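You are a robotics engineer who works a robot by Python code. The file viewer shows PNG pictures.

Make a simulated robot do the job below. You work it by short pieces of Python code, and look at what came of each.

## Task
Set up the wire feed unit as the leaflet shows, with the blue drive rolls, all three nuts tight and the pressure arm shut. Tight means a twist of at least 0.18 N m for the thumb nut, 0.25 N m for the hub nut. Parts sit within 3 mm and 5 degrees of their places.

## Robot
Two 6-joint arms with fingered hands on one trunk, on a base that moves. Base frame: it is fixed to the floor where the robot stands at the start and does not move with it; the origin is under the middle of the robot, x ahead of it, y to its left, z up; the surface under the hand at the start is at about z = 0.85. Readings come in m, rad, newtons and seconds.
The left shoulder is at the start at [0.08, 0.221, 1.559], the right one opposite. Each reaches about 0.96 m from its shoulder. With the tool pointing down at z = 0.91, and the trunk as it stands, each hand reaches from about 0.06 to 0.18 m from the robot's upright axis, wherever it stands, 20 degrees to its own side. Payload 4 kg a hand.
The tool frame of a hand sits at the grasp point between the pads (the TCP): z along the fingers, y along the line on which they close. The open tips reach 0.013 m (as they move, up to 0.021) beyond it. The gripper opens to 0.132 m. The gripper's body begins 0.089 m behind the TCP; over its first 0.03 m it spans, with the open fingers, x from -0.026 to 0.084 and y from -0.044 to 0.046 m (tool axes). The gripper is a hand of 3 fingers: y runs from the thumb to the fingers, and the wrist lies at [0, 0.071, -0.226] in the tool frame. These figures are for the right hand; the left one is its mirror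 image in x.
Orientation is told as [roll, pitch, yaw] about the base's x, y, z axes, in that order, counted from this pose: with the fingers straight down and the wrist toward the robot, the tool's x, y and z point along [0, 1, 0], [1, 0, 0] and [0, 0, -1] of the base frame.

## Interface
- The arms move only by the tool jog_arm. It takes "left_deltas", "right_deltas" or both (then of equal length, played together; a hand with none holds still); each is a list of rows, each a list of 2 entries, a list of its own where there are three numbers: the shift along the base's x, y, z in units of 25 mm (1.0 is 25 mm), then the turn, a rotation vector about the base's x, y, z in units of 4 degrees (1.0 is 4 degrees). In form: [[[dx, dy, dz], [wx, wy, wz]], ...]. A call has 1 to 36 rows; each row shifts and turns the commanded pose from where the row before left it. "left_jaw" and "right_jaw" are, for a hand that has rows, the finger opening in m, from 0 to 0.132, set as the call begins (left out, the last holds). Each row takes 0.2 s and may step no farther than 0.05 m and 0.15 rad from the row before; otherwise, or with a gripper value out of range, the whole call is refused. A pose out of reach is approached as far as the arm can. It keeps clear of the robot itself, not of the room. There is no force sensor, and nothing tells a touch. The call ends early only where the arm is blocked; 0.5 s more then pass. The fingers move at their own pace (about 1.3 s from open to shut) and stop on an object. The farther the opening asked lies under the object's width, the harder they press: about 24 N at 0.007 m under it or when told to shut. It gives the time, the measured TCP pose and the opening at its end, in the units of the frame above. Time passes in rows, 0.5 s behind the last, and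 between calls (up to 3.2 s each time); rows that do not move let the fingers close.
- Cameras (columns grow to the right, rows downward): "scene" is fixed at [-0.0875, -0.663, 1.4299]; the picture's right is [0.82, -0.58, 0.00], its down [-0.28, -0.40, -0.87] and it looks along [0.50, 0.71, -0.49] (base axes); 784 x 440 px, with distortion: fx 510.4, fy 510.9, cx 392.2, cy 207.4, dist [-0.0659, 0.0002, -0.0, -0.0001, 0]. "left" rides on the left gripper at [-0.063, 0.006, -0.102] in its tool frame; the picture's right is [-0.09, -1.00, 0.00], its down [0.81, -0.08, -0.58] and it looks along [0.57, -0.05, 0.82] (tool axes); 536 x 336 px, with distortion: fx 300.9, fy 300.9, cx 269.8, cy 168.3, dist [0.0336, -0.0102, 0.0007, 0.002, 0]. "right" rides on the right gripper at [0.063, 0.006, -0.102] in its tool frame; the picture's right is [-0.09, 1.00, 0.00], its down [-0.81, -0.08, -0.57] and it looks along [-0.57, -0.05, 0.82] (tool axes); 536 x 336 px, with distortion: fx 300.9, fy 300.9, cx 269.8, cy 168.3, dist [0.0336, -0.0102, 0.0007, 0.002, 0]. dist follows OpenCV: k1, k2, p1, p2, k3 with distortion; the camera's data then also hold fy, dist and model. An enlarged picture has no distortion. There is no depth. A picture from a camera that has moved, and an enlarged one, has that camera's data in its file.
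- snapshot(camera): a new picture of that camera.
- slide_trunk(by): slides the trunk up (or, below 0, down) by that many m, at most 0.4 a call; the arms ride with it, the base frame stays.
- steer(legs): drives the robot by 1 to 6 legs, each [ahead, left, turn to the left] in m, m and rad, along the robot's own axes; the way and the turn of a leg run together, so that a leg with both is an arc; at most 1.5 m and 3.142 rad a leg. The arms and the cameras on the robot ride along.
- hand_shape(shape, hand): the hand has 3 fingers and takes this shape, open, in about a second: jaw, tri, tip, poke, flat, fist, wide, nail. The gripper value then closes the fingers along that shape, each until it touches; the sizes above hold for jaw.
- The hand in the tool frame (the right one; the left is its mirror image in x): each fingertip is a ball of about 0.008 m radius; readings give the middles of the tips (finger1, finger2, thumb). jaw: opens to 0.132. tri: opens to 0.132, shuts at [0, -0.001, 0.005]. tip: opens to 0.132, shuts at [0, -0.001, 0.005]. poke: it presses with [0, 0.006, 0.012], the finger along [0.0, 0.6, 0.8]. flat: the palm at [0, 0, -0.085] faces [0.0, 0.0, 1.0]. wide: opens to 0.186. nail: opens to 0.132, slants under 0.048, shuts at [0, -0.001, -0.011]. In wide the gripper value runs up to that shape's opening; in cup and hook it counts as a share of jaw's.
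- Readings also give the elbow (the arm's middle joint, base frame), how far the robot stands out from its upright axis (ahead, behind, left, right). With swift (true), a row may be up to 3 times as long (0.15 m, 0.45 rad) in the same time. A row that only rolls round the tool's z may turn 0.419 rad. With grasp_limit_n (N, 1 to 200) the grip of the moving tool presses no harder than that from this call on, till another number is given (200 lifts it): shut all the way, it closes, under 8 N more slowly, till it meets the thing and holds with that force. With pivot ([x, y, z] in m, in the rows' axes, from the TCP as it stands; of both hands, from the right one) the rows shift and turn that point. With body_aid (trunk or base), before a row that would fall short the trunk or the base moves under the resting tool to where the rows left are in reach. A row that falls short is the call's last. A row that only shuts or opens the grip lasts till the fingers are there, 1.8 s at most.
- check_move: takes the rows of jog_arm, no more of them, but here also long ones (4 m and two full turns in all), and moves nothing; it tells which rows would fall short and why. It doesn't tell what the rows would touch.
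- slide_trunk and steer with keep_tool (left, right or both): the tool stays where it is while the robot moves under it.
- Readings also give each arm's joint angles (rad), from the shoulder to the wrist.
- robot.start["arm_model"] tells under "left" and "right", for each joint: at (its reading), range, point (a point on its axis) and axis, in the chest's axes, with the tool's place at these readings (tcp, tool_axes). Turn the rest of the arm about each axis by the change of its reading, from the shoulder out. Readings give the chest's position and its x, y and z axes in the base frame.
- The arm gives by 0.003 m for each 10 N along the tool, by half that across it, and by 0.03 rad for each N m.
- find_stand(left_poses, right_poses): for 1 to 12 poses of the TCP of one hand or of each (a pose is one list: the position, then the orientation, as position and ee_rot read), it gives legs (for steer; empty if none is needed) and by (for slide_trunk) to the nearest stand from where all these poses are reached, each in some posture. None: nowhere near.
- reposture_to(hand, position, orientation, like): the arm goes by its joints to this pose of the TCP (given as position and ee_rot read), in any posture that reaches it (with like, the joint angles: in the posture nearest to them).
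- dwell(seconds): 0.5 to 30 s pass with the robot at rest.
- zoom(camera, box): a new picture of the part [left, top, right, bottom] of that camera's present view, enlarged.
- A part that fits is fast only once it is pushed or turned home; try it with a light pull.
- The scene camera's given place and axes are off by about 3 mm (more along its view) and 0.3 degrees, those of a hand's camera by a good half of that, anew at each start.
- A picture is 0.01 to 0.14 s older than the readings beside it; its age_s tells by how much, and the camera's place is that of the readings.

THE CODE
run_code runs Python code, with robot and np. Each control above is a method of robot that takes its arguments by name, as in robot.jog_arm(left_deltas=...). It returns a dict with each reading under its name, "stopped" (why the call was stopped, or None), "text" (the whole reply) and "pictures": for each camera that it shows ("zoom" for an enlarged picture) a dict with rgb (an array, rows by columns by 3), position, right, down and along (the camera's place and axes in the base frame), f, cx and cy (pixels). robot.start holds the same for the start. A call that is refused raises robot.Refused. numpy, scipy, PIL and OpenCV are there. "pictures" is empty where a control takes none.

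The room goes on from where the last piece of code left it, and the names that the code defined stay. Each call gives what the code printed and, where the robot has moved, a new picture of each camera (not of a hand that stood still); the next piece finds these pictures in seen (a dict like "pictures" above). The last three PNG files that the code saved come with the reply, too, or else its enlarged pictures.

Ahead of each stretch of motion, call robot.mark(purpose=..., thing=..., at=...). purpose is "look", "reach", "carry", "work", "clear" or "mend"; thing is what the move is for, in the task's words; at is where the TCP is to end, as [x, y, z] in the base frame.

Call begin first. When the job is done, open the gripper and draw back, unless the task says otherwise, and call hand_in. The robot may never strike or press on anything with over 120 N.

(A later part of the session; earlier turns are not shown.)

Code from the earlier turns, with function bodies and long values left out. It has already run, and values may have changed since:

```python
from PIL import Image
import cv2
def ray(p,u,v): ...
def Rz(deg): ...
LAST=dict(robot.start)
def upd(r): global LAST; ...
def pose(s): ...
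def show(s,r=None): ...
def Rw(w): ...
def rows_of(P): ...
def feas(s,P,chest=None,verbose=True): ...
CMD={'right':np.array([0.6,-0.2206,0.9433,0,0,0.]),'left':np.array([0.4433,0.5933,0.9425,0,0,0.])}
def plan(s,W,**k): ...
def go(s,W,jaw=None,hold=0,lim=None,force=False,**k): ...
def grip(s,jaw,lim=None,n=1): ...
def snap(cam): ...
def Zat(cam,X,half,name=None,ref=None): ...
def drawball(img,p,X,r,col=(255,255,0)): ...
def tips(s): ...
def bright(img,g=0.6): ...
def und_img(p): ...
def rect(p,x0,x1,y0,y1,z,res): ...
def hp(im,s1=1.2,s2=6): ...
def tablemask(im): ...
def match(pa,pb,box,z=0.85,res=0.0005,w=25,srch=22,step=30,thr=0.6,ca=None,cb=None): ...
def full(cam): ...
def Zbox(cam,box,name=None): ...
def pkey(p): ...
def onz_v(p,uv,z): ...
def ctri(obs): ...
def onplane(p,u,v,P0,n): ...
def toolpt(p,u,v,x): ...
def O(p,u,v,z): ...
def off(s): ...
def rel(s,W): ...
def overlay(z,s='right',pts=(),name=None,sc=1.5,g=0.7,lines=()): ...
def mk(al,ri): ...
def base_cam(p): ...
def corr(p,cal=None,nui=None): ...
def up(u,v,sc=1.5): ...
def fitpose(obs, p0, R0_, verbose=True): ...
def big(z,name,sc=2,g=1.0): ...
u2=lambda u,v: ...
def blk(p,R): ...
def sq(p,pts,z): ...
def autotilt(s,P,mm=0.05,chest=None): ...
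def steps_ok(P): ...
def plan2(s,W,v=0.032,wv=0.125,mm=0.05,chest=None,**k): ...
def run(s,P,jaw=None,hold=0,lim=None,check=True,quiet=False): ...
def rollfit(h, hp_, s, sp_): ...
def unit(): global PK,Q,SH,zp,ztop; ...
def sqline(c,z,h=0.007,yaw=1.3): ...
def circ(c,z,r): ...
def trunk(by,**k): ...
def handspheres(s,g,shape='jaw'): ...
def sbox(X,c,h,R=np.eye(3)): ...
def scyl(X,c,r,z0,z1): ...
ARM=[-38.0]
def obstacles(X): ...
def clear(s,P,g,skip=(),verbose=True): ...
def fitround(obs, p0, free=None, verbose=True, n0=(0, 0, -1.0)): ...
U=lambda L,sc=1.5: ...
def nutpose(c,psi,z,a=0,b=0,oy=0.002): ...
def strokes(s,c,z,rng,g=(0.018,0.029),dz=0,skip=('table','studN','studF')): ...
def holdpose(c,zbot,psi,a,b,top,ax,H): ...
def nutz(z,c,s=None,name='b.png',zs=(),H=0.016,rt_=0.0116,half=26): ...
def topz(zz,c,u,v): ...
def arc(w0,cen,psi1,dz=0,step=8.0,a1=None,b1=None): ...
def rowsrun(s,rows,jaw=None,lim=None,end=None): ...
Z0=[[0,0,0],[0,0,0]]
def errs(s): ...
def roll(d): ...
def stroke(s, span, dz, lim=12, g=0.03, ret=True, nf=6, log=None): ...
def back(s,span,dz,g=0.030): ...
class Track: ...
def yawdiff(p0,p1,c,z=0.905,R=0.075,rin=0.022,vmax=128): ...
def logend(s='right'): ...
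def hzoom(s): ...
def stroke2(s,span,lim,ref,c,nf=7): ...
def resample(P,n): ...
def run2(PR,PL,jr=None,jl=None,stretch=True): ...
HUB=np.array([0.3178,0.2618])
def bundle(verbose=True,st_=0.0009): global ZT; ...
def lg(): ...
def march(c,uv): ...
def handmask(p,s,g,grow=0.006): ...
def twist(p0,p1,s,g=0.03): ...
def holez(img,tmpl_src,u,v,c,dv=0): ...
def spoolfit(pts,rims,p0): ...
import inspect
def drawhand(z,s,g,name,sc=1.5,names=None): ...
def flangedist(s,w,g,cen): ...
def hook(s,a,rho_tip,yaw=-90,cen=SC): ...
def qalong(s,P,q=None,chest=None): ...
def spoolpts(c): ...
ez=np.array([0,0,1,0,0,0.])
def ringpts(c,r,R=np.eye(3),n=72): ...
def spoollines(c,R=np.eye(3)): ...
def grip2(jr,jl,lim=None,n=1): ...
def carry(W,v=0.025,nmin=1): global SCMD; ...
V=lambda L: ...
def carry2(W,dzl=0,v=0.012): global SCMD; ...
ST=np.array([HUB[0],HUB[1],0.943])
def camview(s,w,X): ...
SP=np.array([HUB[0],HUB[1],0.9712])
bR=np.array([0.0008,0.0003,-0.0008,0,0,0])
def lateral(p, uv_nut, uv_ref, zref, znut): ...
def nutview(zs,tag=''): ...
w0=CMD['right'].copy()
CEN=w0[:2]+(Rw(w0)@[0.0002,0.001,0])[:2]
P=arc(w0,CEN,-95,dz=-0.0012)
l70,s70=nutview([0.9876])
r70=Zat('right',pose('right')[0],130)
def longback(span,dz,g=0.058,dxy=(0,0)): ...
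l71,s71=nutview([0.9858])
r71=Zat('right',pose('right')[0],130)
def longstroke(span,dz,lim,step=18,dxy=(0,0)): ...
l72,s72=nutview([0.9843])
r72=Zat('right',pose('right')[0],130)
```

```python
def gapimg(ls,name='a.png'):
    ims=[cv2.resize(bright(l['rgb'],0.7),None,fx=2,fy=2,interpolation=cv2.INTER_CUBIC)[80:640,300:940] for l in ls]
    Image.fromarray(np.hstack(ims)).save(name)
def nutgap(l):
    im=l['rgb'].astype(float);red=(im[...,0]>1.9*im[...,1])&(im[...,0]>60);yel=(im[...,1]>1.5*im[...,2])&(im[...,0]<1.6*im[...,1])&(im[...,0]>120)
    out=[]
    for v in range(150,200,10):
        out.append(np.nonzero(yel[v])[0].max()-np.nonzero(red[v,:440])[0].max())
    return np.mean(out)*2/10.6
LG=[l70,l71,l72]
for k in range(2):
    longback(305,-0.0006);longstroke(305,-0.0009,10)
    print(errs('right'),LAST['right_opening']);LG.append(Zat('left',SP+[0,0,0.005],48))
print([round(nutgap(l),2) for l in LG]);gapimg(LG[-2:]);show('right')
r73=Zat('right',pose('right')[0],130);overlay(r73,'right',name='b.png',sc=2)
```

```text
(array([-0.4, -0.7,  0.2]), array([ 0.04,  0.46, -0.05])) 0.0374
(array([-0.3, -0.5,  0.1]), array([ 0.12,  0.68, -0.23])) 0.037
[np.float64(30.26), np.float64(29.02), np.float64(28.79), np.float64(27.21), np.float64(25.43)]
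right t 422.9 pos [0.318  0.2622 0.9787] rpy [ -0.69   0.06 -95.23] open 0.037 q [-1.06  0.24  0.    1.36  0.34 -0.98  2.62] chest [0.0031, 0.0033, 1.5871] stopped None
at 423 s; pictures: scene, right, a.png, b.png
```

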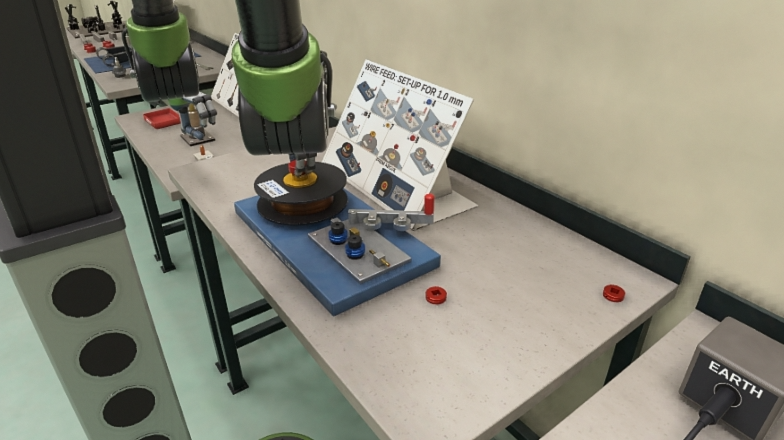

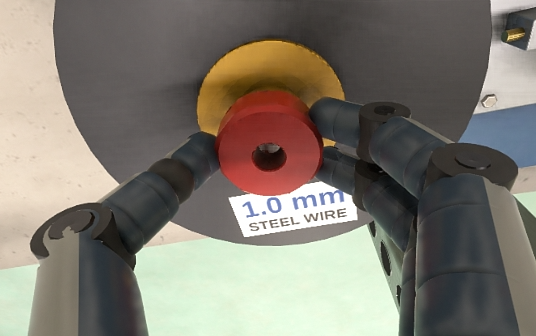

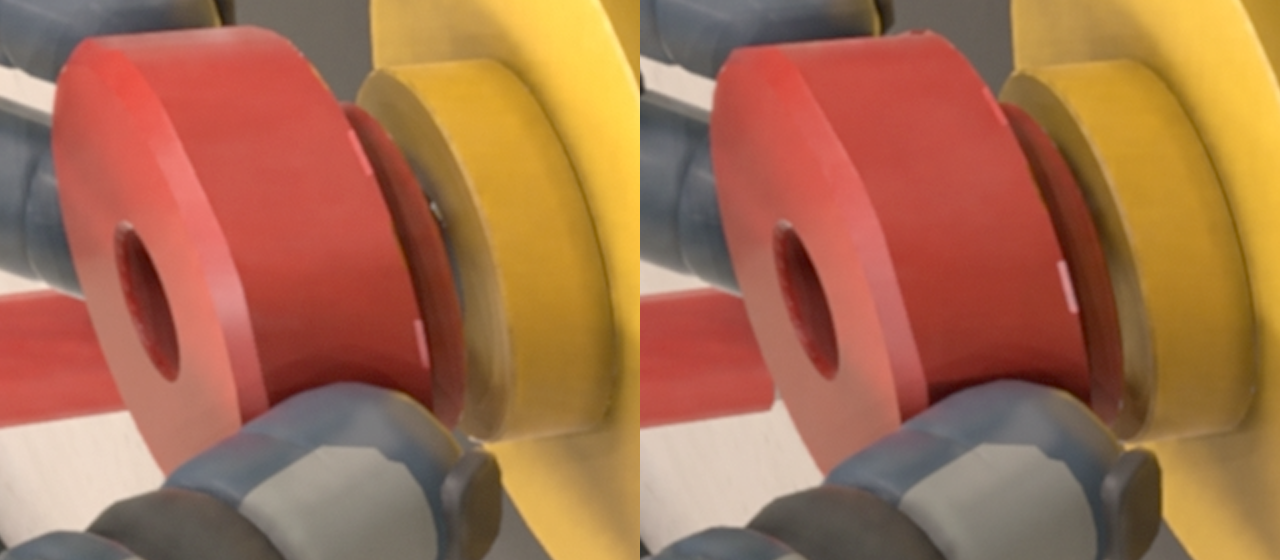

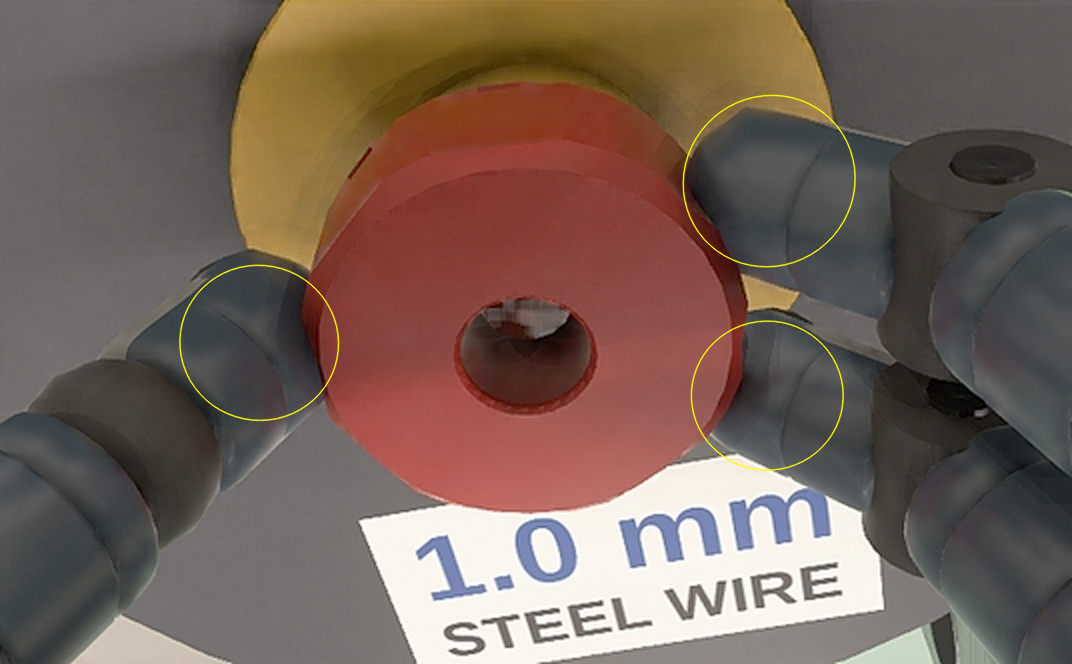

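```python
longback(305,-0.0006);longstroke(305,-0.0009,10)
print(errs('right'),LAST['right_opening']);LG.append(Zat('left',SP+[0,0,0.005],48))
print([round(nutgap(l),2) for l in LG]);gapimg(LG[-2:]);show('right')
l74=Zat('left',[HUB[0],HUB[1],0.960],24);overlay(l74,None,name='b.png',sc=2)
```

```text
(array([0. , 0. , 0.2]), array([-0.06,  0.58, -0.17])) 0.0349
[np.float64(30.26), np.float64(29.02), np.float64(28.79), np.float64(27.21), np.float64(25.43), np.float64(24.11)]
right t 433.5 pos [0.3183 0.2627 0.9773] rpy [ -0.57  -0.11 -95.17] open 0.0349 q [-1.06  0.25  0.    1.35  0.33 -0.97  2.62] chest [0.0015, 0.0031, 1.587] stopped None
at 433 s; pictures: scene, a.png, b.png
```

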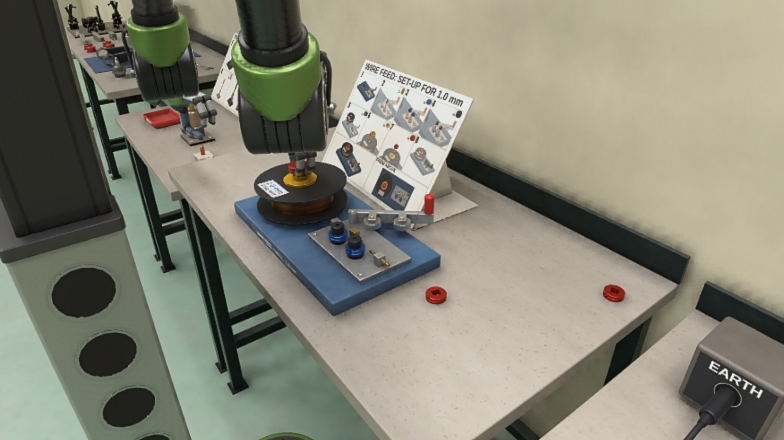

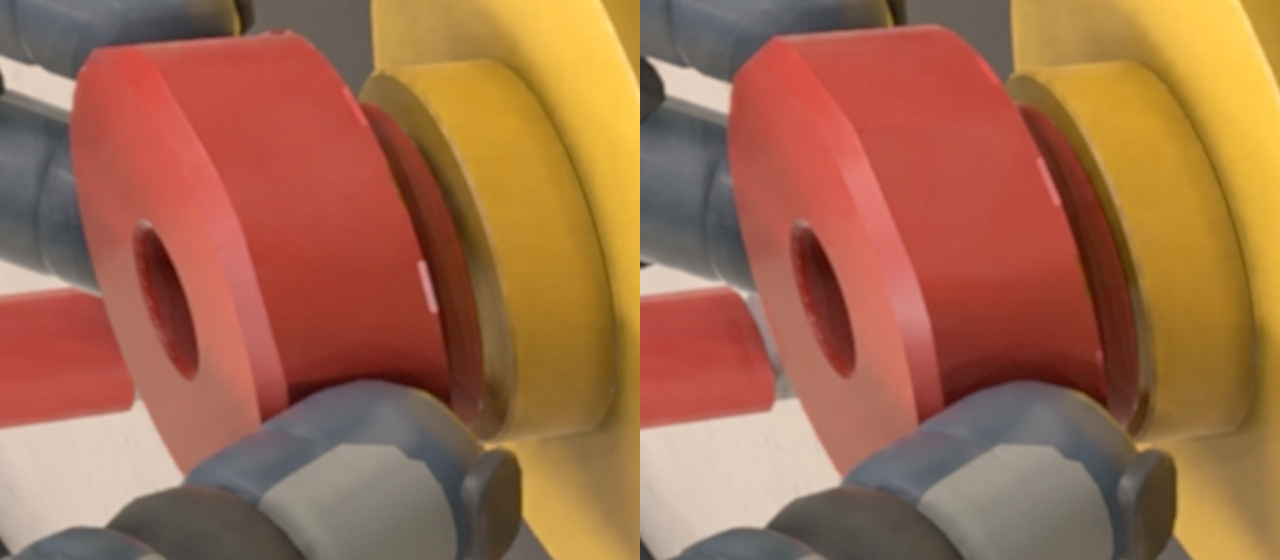

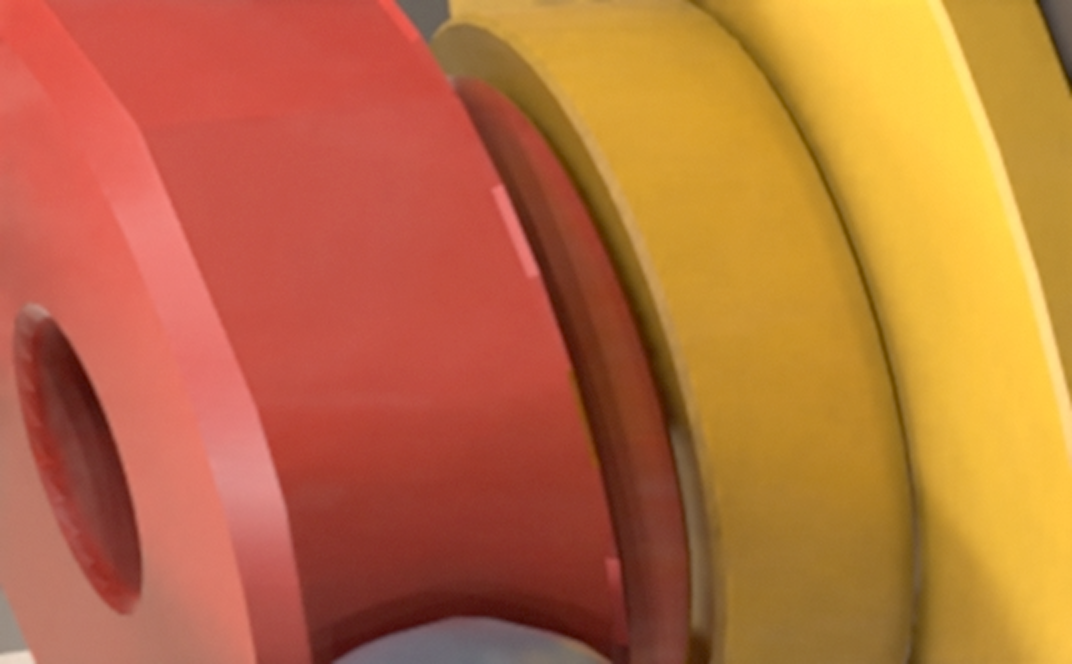

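```python
longback(240,-0.0004)
e=CMD['right'].copy();e[3]-=240;e[2]-=0.0005
steps=[16,18,18,18,18,18,16,14,12,11,10,10,10,10,10,9,8,7];print(sum(steps)+7)
rows=[Z0,[[0,0,-0.0005/0.025],[0,0,-7/4]]]+[roll(-d) for d in steps]
c=robot.check_move(right_deltas=rows)['text'];assert 'every row is in reach' in c
rowsrun('right',rows,jaw=0.0,lim=20,end=e)
show('right');print(errs('right'),LAST['right_fingertips']);LG.append(Zat('left',SP+[0,0,0.005],48))
print([round(nutgap(l),2) for l in LG]);gapimg(LG[-2:])
l75=Zat('left',[HUB[0],HUB[1],0.960],24);overlay(l75,None,name='b.png',sc=2)
rf75=full('right');r75=Zat('right',pose('right')[0],130);overlay(r75,'right',name='c.png',sc=2)
```

```text
240
right t 443.4 pos [0.3189 0.2632 0.9774] rpy [ -0.11   0.06 -94.19] open 0.0345 q [-1.06  0.25  0.    1.35  0.34 -0.97  2.6 ] chest [0.0027, 0.003, 1.586] stopped None
(array([0.6, 0.5, 1.2]), array([0.07, 0.11, 0.81])) [[0.0115, 0.0242, 0.0057], [-0.0111, 0.025, 0.0047], [0.0001, -0.027, 0.0033]]
[np.float64(30.26), np.float64(29.02), np.float64(28.79), np.float64(27.21), np.float64(25.43), np.float64(24.11), np.float64(23.28)]
at 443 s; pictures: scene, a.png, b.png, c.png
```

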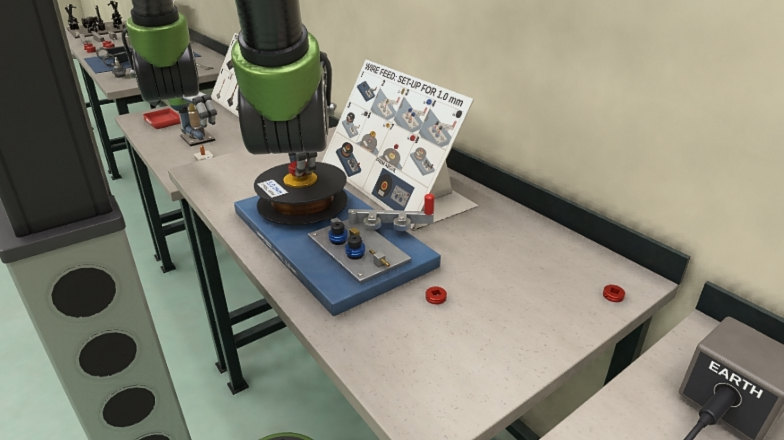

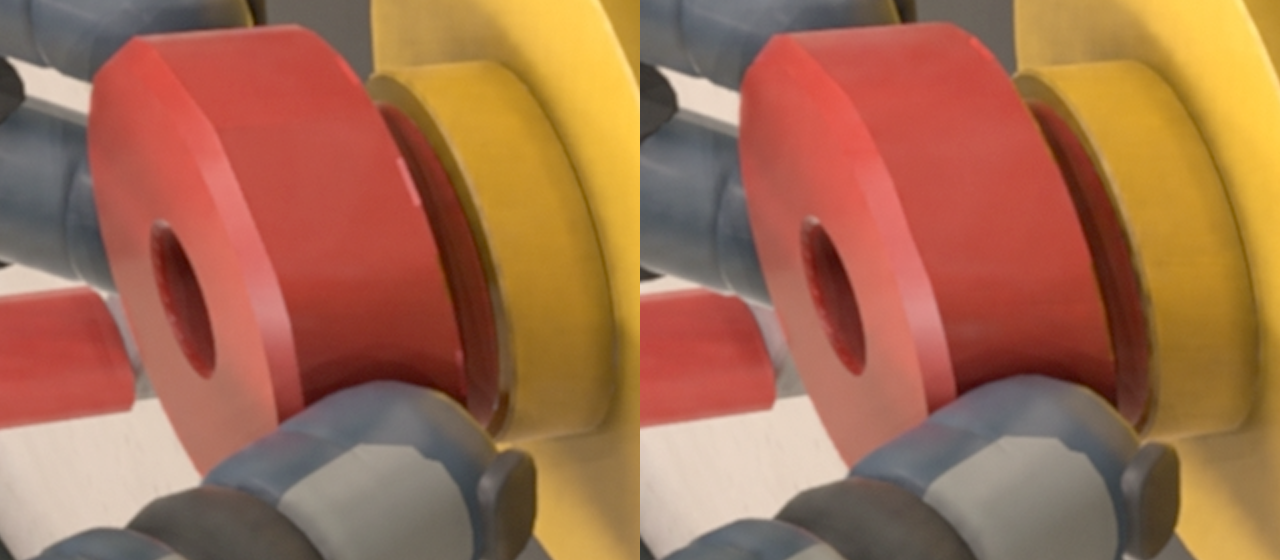

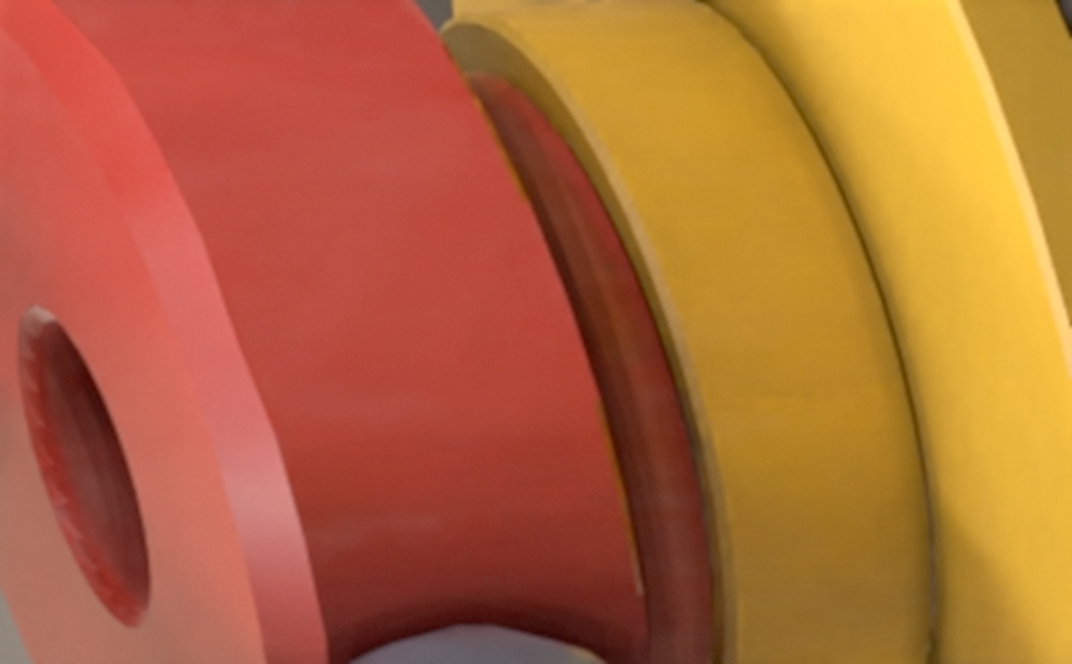

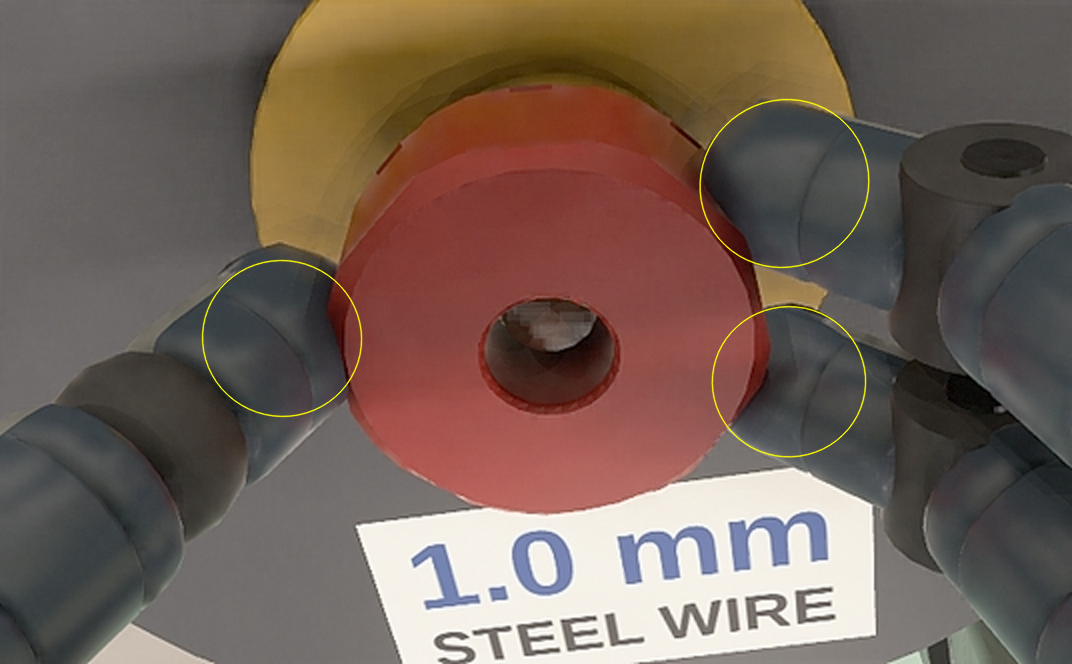

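```python
robot.mark(purpose='clear',thing='hub nut',at=[float(x) for x in CMD['right'][:3]+[0,0,0.04]])
grip('right',0.056,200);print(errs('right'))
rf76=full('right')
try: print(twist(rf76,rf75,'right',0.05))
except Exception as ex: print(ex)
LG.append(Zat('left',SP+[0,0,0.005],48));print([round(nutgap(l),2) for l in LG[-3:]])
z1=upd(robot.zoom(camera='scene',box=[385,130,465,180]))['pictures']['zoom'];Image.fromarray(cv2.resize(z1['rgb'],None,fx=1.5,fy=1.5,interpolation=cv2.INTER_CUBIC)).save('a.png')
z2=upd(robot.zoom(camera='scene',box=[355,160,435,212]))['pictures']['zoom'];Image.fromarray(cv2.resize(z2['rgb'],None,fx=1.5,fy=1.5,interpolation=cv2.INTER_CUBIC)).save('b.png')
s76=Zat('scene',[0.39,0.03,0.91],65);overlay(s76,None,name='c.png')
```

```text
right t 444.6 pos [0.3176 0.2612 0.9758] rpy [ -0.06   0.   -94.88] open 0.0557 q [-1.06  0.24  0.    1.35  0.33 -0.97  2.62] chest [0.0023, 0.0024, 1.5872] stopped None
 tips [[0.0122, 0.0362, 0.0069], [-0.0121, 0.0357, 0.0045], [0.0001, -0.0377, 0.0036]]
(array([-0.7, -1.5, -0.4]), array([0.  , 0.06, 0.12]))
('shift', array([ 1.7,  1.9, -0. ]), 'turn', array([-0.27,  0.38,  0.92]), 47, 'med res', 0.12)
[np.float64(24.11), np.float64(23.28), np.float64(23.09)]
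at 445 s; pictures: scene, right, a.png, b.png, c.png
```

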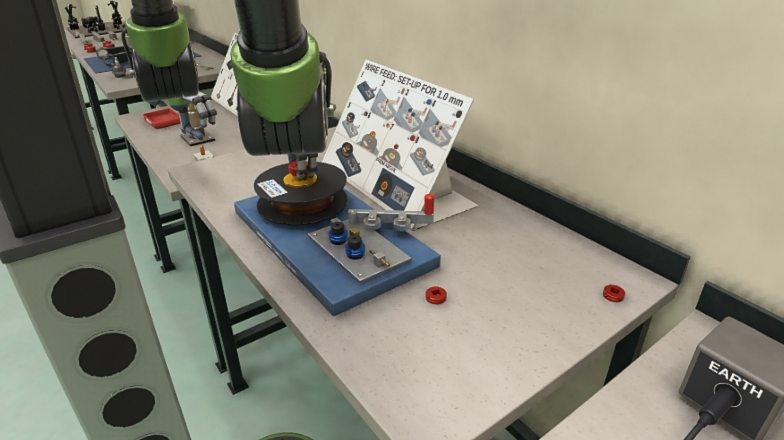

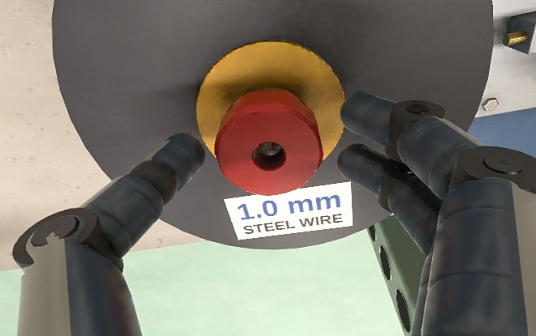

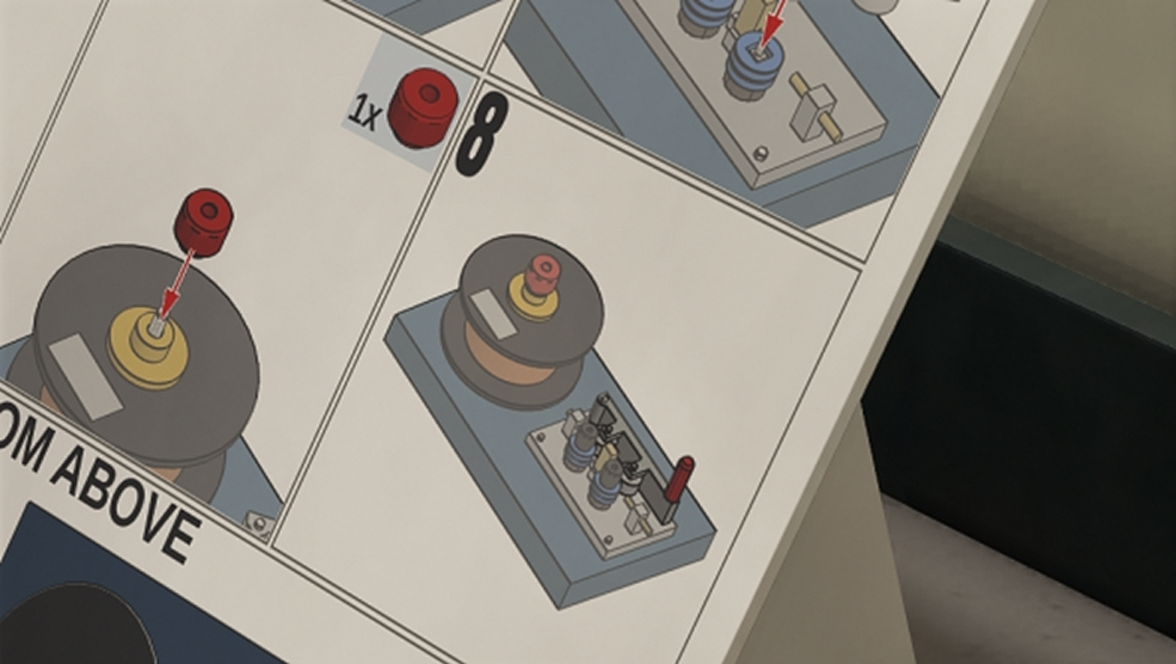

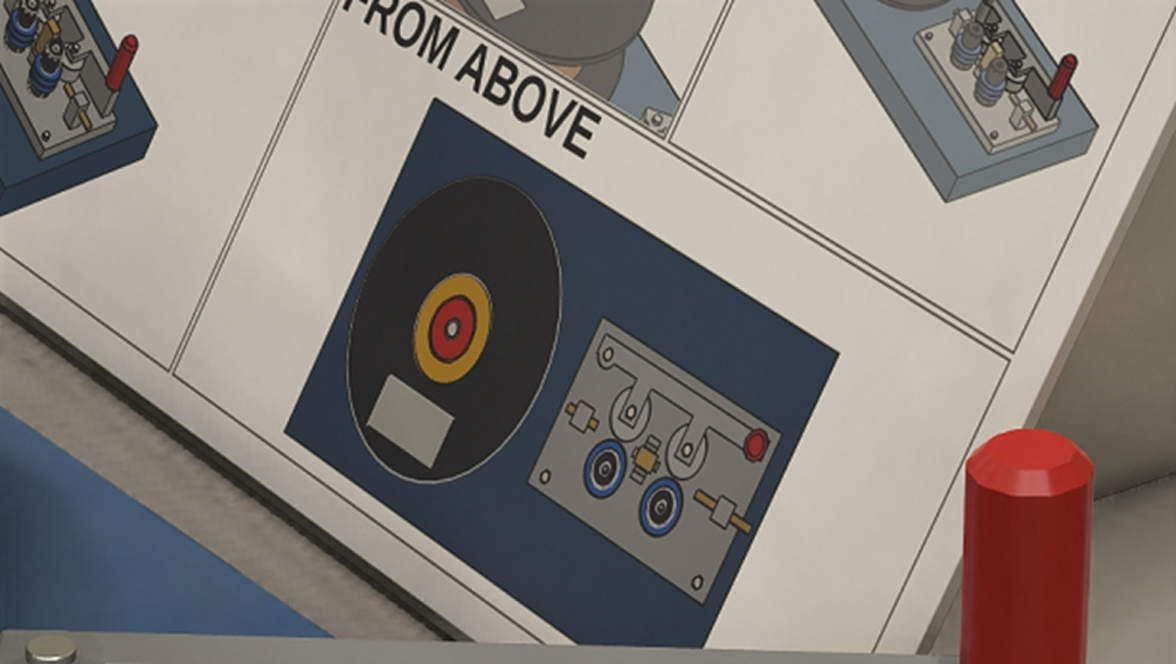

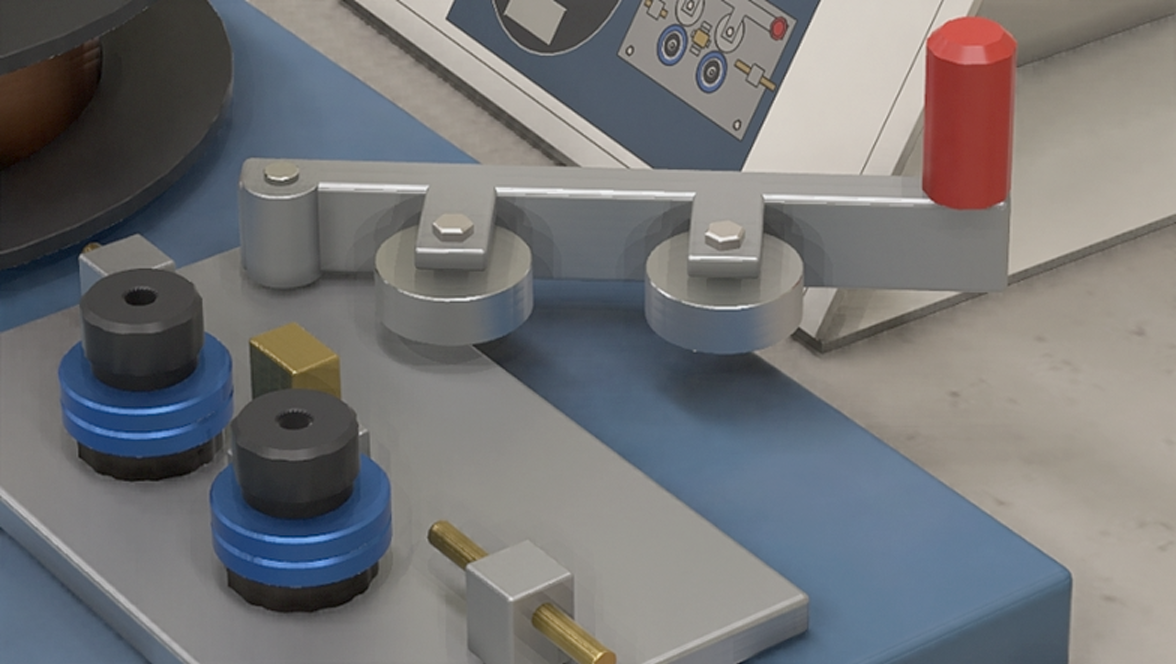

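```python
print('handle top',O(s76,*up(972,34),0.955),'pivot',O(s76,*up(282,172),0.9155),'handle foot',O(s76,*up(966,190),0.914))
PV=np.array([0.3633,0.1199]);HD=O(s76,*up(972,34),0.955)[:2];print(np.linalg.norm(HD-PV),np.degrees(np.arctan2(*(HD-PV)[::-1])))
HD0=PV+(Rz(ARM[0])@[0.1537,0.001,0])[:2];print(HD0,ARM)
c0=CMD['right'].copy()
wh=nutpose(HD0,-82,0.946,oy=0.0025)+bR
P=plan('right',[c0+ez*0.028,[0.34,0.225,1.012,-93],[0.42,0.11,1.005,-87],np.r_[wh[:2]+[-0.004,0.004],0.982,-82]],v=0.028)
feas('right',P);clear('right',P[2:],0.056);clear('right',[wh],0.056);print(P[:5].round(3))
A=arc(wh,PV+bR[:2],-82-51.5,step=4);q,m=qalong('right',np.vstack([P,A]));print(m[-len(A):]);print(A[-1]);clear('right',A,0.016,skip=('handle','arm','roller1','roller2','bracket'))
```

```text
handle top [0.486  0.0269 0.955 ] pivot [0.3652 0.1228 0.9155] handle foot [0.4875 0.0288 0.914 ]
0.15397268756851787 -37.17637486327105
[0.485  0.0261] [-38.0]
n 13 margins [0.39, 0.37, 0.37, 0.46, 0.54, 0.61, 0.69, 0.74, 0.7, 0.66, 0.63, 0.6, 0.58, 0.57] q_end [-0.42  0.19  0.    1.43  0.68 -1.44  1.82]
 clear: [('handle', 19.5, 10, 'f+'), ('hub', 30.4, 1, 'thnail'), ('leaflet', 40.9, 11, 'cam'), ('spool', 49.3, 0, 'f+nail'), ('arm', 56.1, 11, 'f+nail')]
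 clear: [('handle', 17.4, 0, 'f-'), ('arm', 25.1, 0, 'th'), ('leaflet', 26.3, 0, 'cam'), ('bracket', 31.4, 0, 'th'), ('roller2', 41.4, 0, 'th')]
[[  0.318   0.263   0.976 -95.      0.      0.   ]
 [  0.318   0.263   0.993 -95.      0.      0.   ]
 [  0.321   0.257   1.008 -94.72    0.      0.   ]
 [  0.337   0.229   1.012 -93.222   0.      0.   ]
 [  0.352   0.206   1.012 -92.025   0.      0.   ]]
[0.65, 0.68, 0.71, 0.74, 0.78, 0.81, 0.85, 0.82, 0.75, 0.67, 0.57, 0.48, 0.37, 0.24]
[   0.3682   -0.0317    0.9452 -133.5       0.        0.    ]
 clear: [('out', 23.7, 13, 'f-nail'), ('leaflet', 26.3, 0, 'cam'), ('tube', 30.3, 13, 'f-nail'), ('plate', 40.7, 10, 'f-nail'), ('slab', 48.7, 4, 'f-nail')]
at 445 s; pictures: none, as the robot has not moved
```

```python
HD=np.array([0.4857,0.0266]);wh=nutpose(HD,-82,0.946,oy=0.0025)+bR
P=plan('right',[c0+ez*0.028,[0.34,0.225,1.012,-93],[0.42,0.11,1.008,-87],np.r_[wh[:2]+[-0.004,0.004],0.985,-82],wh],v=0.026)
clear('right',P[2:],0.05)
robot.mark(purpose='reach',thing='pressure arm',at=[float(x) for x in wh[:3]])
run('right',P,jaw=0.052)
r77=Zat('right',np.r_[HD,0.945],150);overlay(r77,'right',name='b.png',sc=2,lines=[circ(HD,0.953,0.0097)])
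s77=Zat('scene',[HUB[0],HUB[1],0.94],70);overlay(s77,None,name='a.png',lines=spoollines(ST))
```

```text
clear: [('handle', 13.8, 13, 'f-'), ('arm', 24.3, 14, 'th'), ('leaflet', 25.5, 14, 'cam'), ('hub', 28.8, 1, 'thnail'), ('bracket', 31.6, 14, 'th')]
right t 448.3 pos [0.4849 0.0284 0.9446] rpy [ -0.11   0.11 -81.99] open 0.0518 q [-0.4   0.19  0.    1.33  0.69 -1.36  1.74] chest [0.0021, 0.002, 1.5873] stopped None
 err mm [-1.3 -1.  -0.6] deg [0.1  0.13 0.01]
at 448 s; pictures: scene, right, b.png, a.png
```

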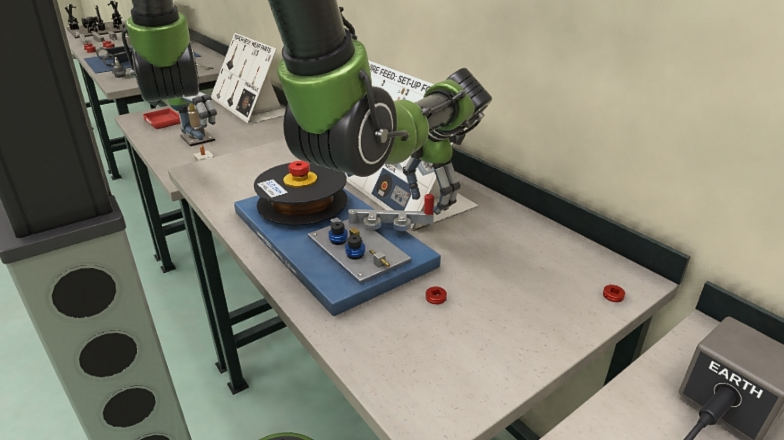

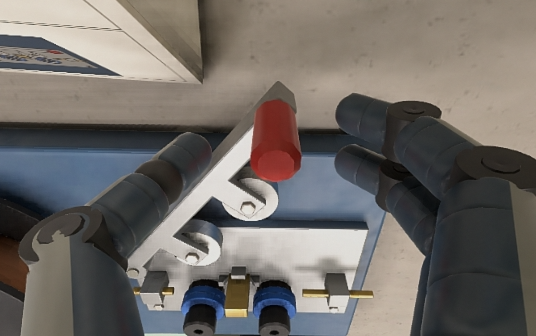

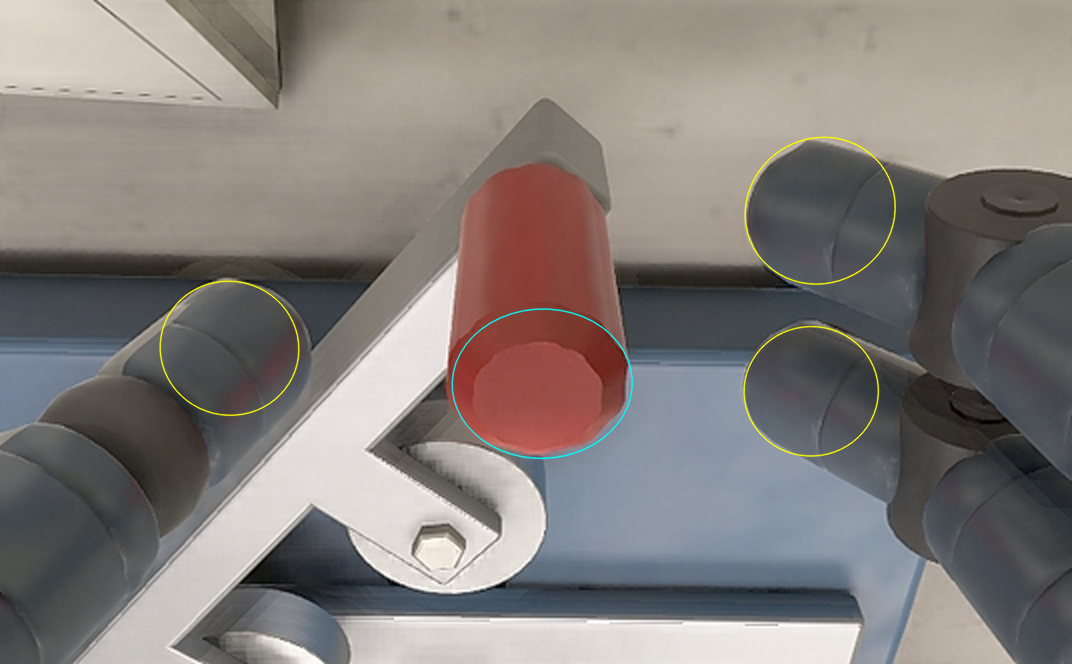

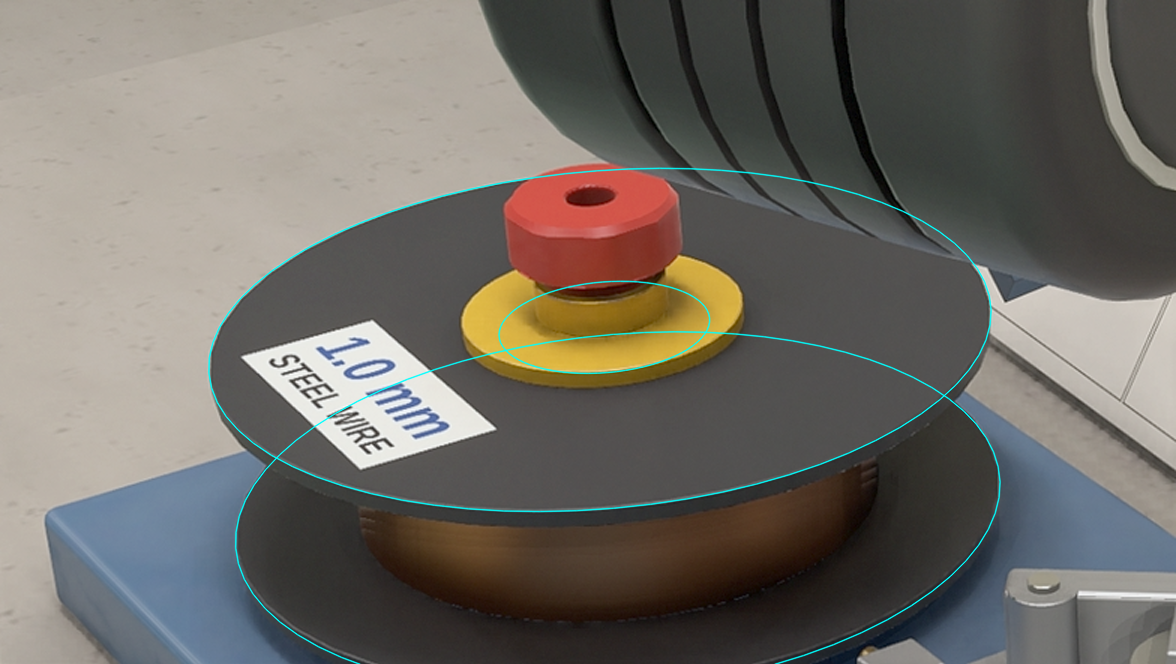

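```python
rf77=full('right');rp=Zat('right',np.r_[PV,0.916],40);overlay(rp,None,name='c.png',sc=2,pts=[np.r_[PV,0.9165],[0.3652,0.1228,0.9155]])
w0=CMD['right'].copy()
A=arc(w0,PV+[0.0012,0.0008],-82-50.6,step=3.5);print(A[-1]);feas('right',A)
robot.mark(purpose='work',thing='pressure arm',at=[float(x) for x in A[-1][:3]])
grip('right',0.0,14)
run('right',A);print(LAST['right_fingertips'])
s78=Zat('scene',[0.335,0.045,0.91],45);overlay(s78,None,name='a.png')
r78=Zat('right',[0.33,0.04,0.91],160);overlay(r78,None,name='b.png',sc=2)
```

```text
[   0.3711   -0.0313    0.9452 -132.6       0.        0.    ]
n 15 margins [0.65, 0.68, 0.7, 0.73, 0.76, 0.79, 0.82, 0.85, 0.84, 0.77, 0.71, 0.63, 0.55, 0.47, 0.37, 0.27] q_end [-0.51 -0.26  0.    1.81  0.26 -0.89  2.73]
right t 450.5 pos [0.4841 0.0278 0.9443] rpy [ -0.11   0.11 -81.99] open 0.0113 q [-0.41  0.19  0.    1.33  0.69 -1.36  1.74] chest [0.0022, 0.0023, 1.5873] stopped None
 tips [[0.0123, 0.0137, 0.005], [-0.0121, 0.0118, 0.0053], [-0.0007, -0.0141, 0.0041]]
right t 454.0 pos [ 0.3716 -0.0304  0.9455] rpy [  -0.17   -0.06 -132.7 ] open 0.0112 q [-0.51 -0.27  0.    1.82  0.26 -0.9   2.73] chest [0.0023, 0.0024, 1.5873] stopped None
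 err mm [0.5 0.9 0.3] deg [ 0.07  0.17 -0.1 ]
[[0.0123, 0.0133, 0.0044], [-0.0116, 0.0112, 0.0037], [-0.0007, -0.0141, 0.0041]]
at 454 s; pictures: scene, right, c.png, a.png, b.png
```

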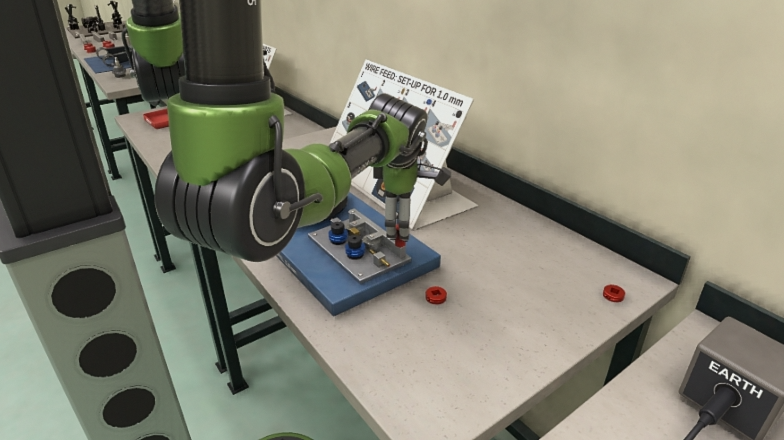

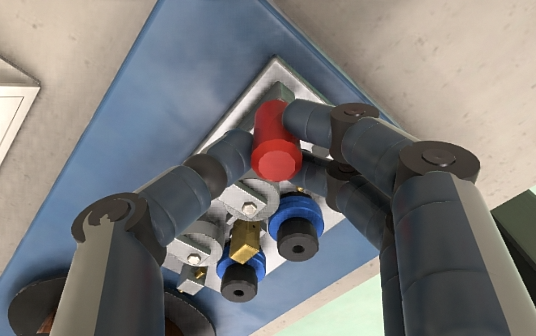

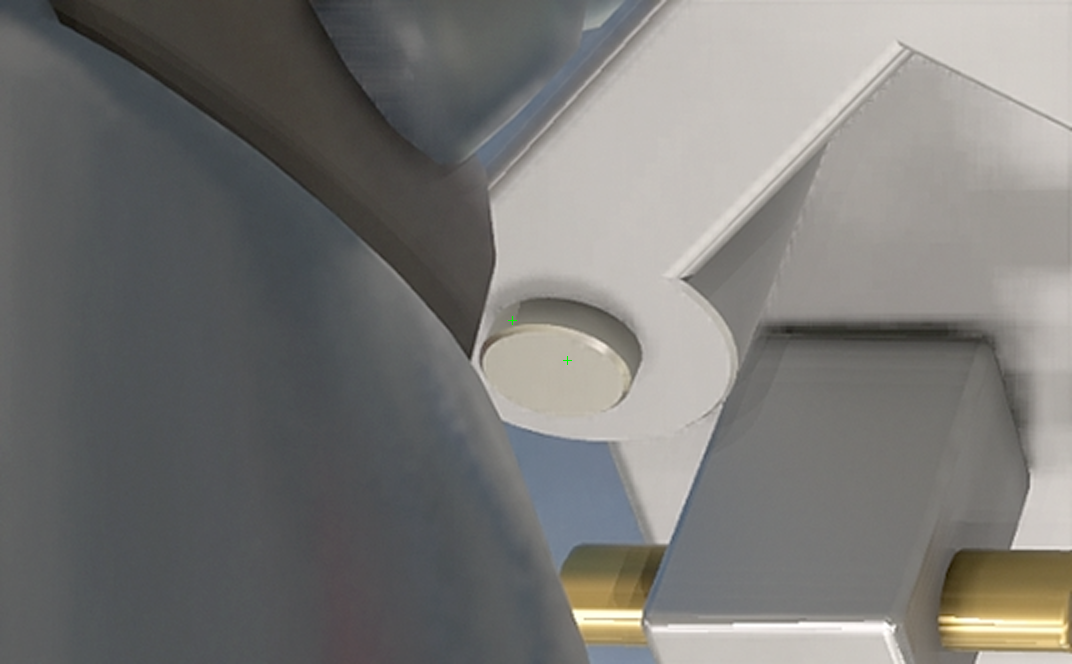

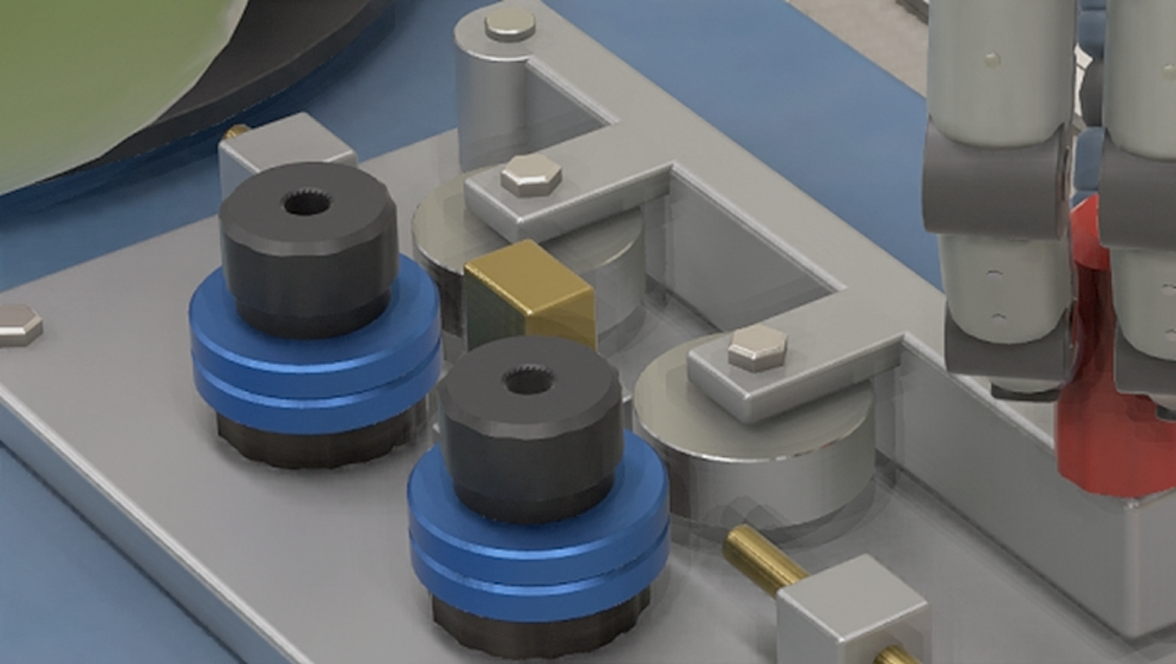

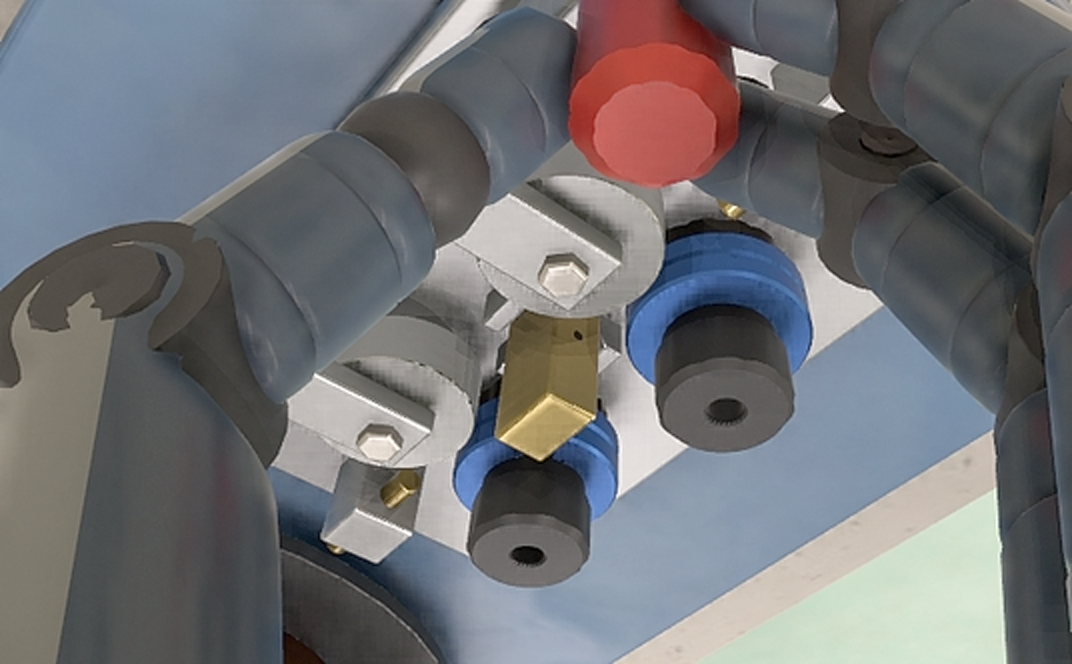

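```python
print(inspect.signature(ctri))
def tri2(obs):
    R_=[ray(corr(p),u,v) for p,u,v in obs];A=sum(np.eye(3)-np.outer(d,d) for o,d in R_);b=sum((np.eye(3)-np.outer(d,d))@o for o,d in R_);X=np.linalg.solve(A,b)
    return X,[round(float(np.linalg.norm((X-o)-d*((X-o)@d))*1000),2) for o,d in R_]
b1=tri2([(s78,*up(532,171)),(r78,*u2(380,445))]);b2=tri2([(s78,*up(758,343)),(r78,*u2(563,279))]);pv=tri2([(s78,*up(510,21)),(rp,*u2(556,369))])
nF=tri2([(s78,*up(308,202)),(r78,*u2(528,555))]);nN=tri2([(s78,*up(529,380)),(r78,*u2(725,411))])
for nm,x in (('b1',b1),('b2',b2),('pv',pv),('nF',nF),('nN',nN)): print(nm,x)
print('dist far',np.linalg.norm((b1[0]-nF[0])[:2]),'near',np.linalg.norm((b2[0]-nN[0])[:2]))
ang=lambda a,b:np.degrees(np.arctan2(*(b-a)[1::-1]))
print('arm',ang(b1[0],b2[0]),'rolls',ang(nF[0],nN[0]))
print('scene only',ang(O(s78,*up(532,171),b1[0][2]),O(s78,*up(758,343),b1[0][2])),ang(O(s78,*up(308,202),nF[0][2]),O(s78,*up(529,380),nF[0][2])))
```

```text
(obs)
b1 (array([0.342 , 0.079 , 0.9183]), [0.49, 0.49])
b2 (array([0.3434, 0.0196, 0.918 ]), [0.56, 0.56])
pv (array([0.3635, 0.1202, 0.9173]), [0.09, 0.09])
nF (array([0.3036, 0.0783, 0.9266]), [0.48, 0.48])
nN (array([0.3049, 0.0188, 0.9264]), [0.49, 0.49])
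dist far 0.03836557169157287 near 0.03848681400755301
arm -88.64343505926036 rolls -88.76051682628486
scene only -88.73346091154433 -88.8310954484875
at 454 s; pictures: none, as the robot has not moved
```

```python
w0=CMD['right'].copy();A=arc(w0,PV+[0.0012,0.0008],w0[3]-1.2,step=0.6)
run('right',A);print(LAST['right_fingertips'])
s79=Zat('scene',[0.335,0.045,0.91],45);overlay(s79,None,name='a.png')
def shift(p0,p1,u,v,h=22):
    a=cv2.cvtColor(p0['rgb'],cv2.COLOR_RGB2GRAY);b=cv2.cvtColor(p1['rgb'],cv2.COLOR_RGB2GRAY)
    f1,ok,_=cv2.calcOpticalFlowPyrLK(a,b,np.array([[[u,v]]],np.float32),None,winSize=(2*h+1,2*h+1),maxLevel=2);return f1[0,0]
for nm,(u,v),z in (('b2',up(758,345),0.918),('b1',up(532,172),0.918),('nutN',up(529,380),0.9265),('pivot',up(510,22),0.917)):
    f=shift(s78,s79,u,v,14);print(nm,((O(s79,*f,z)-O(s78,u,v,z))*1000).round(2))
```

```text
right t 454.8 pos [ 0.3707 -0.0314  0.9458] rpy [   0.06    0.17 -133.96] open 0.0108 q [-0.52 -0.28  0.    1.83  0.24 -0.88  2.77] chest [0.004, 0.0025, 1.5871] stopped None
 err mm [ 2.7 -0.   0.6] deg [ 0.08 -0.16 -0.16]
[[0.0129, 0.0118, 0.0056], [-0.0116, 0.0112, 0.0037], [-0.0001, -0.0147, 0.0038]]
b2 [0.   0.01 0.  ]
b1 [0.   0.01 0.  ]
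nutN [0. 0. 0.]
pivot [ 0.01 -0.    0.  ]
at 455 s; pictures: scene, a.png
```

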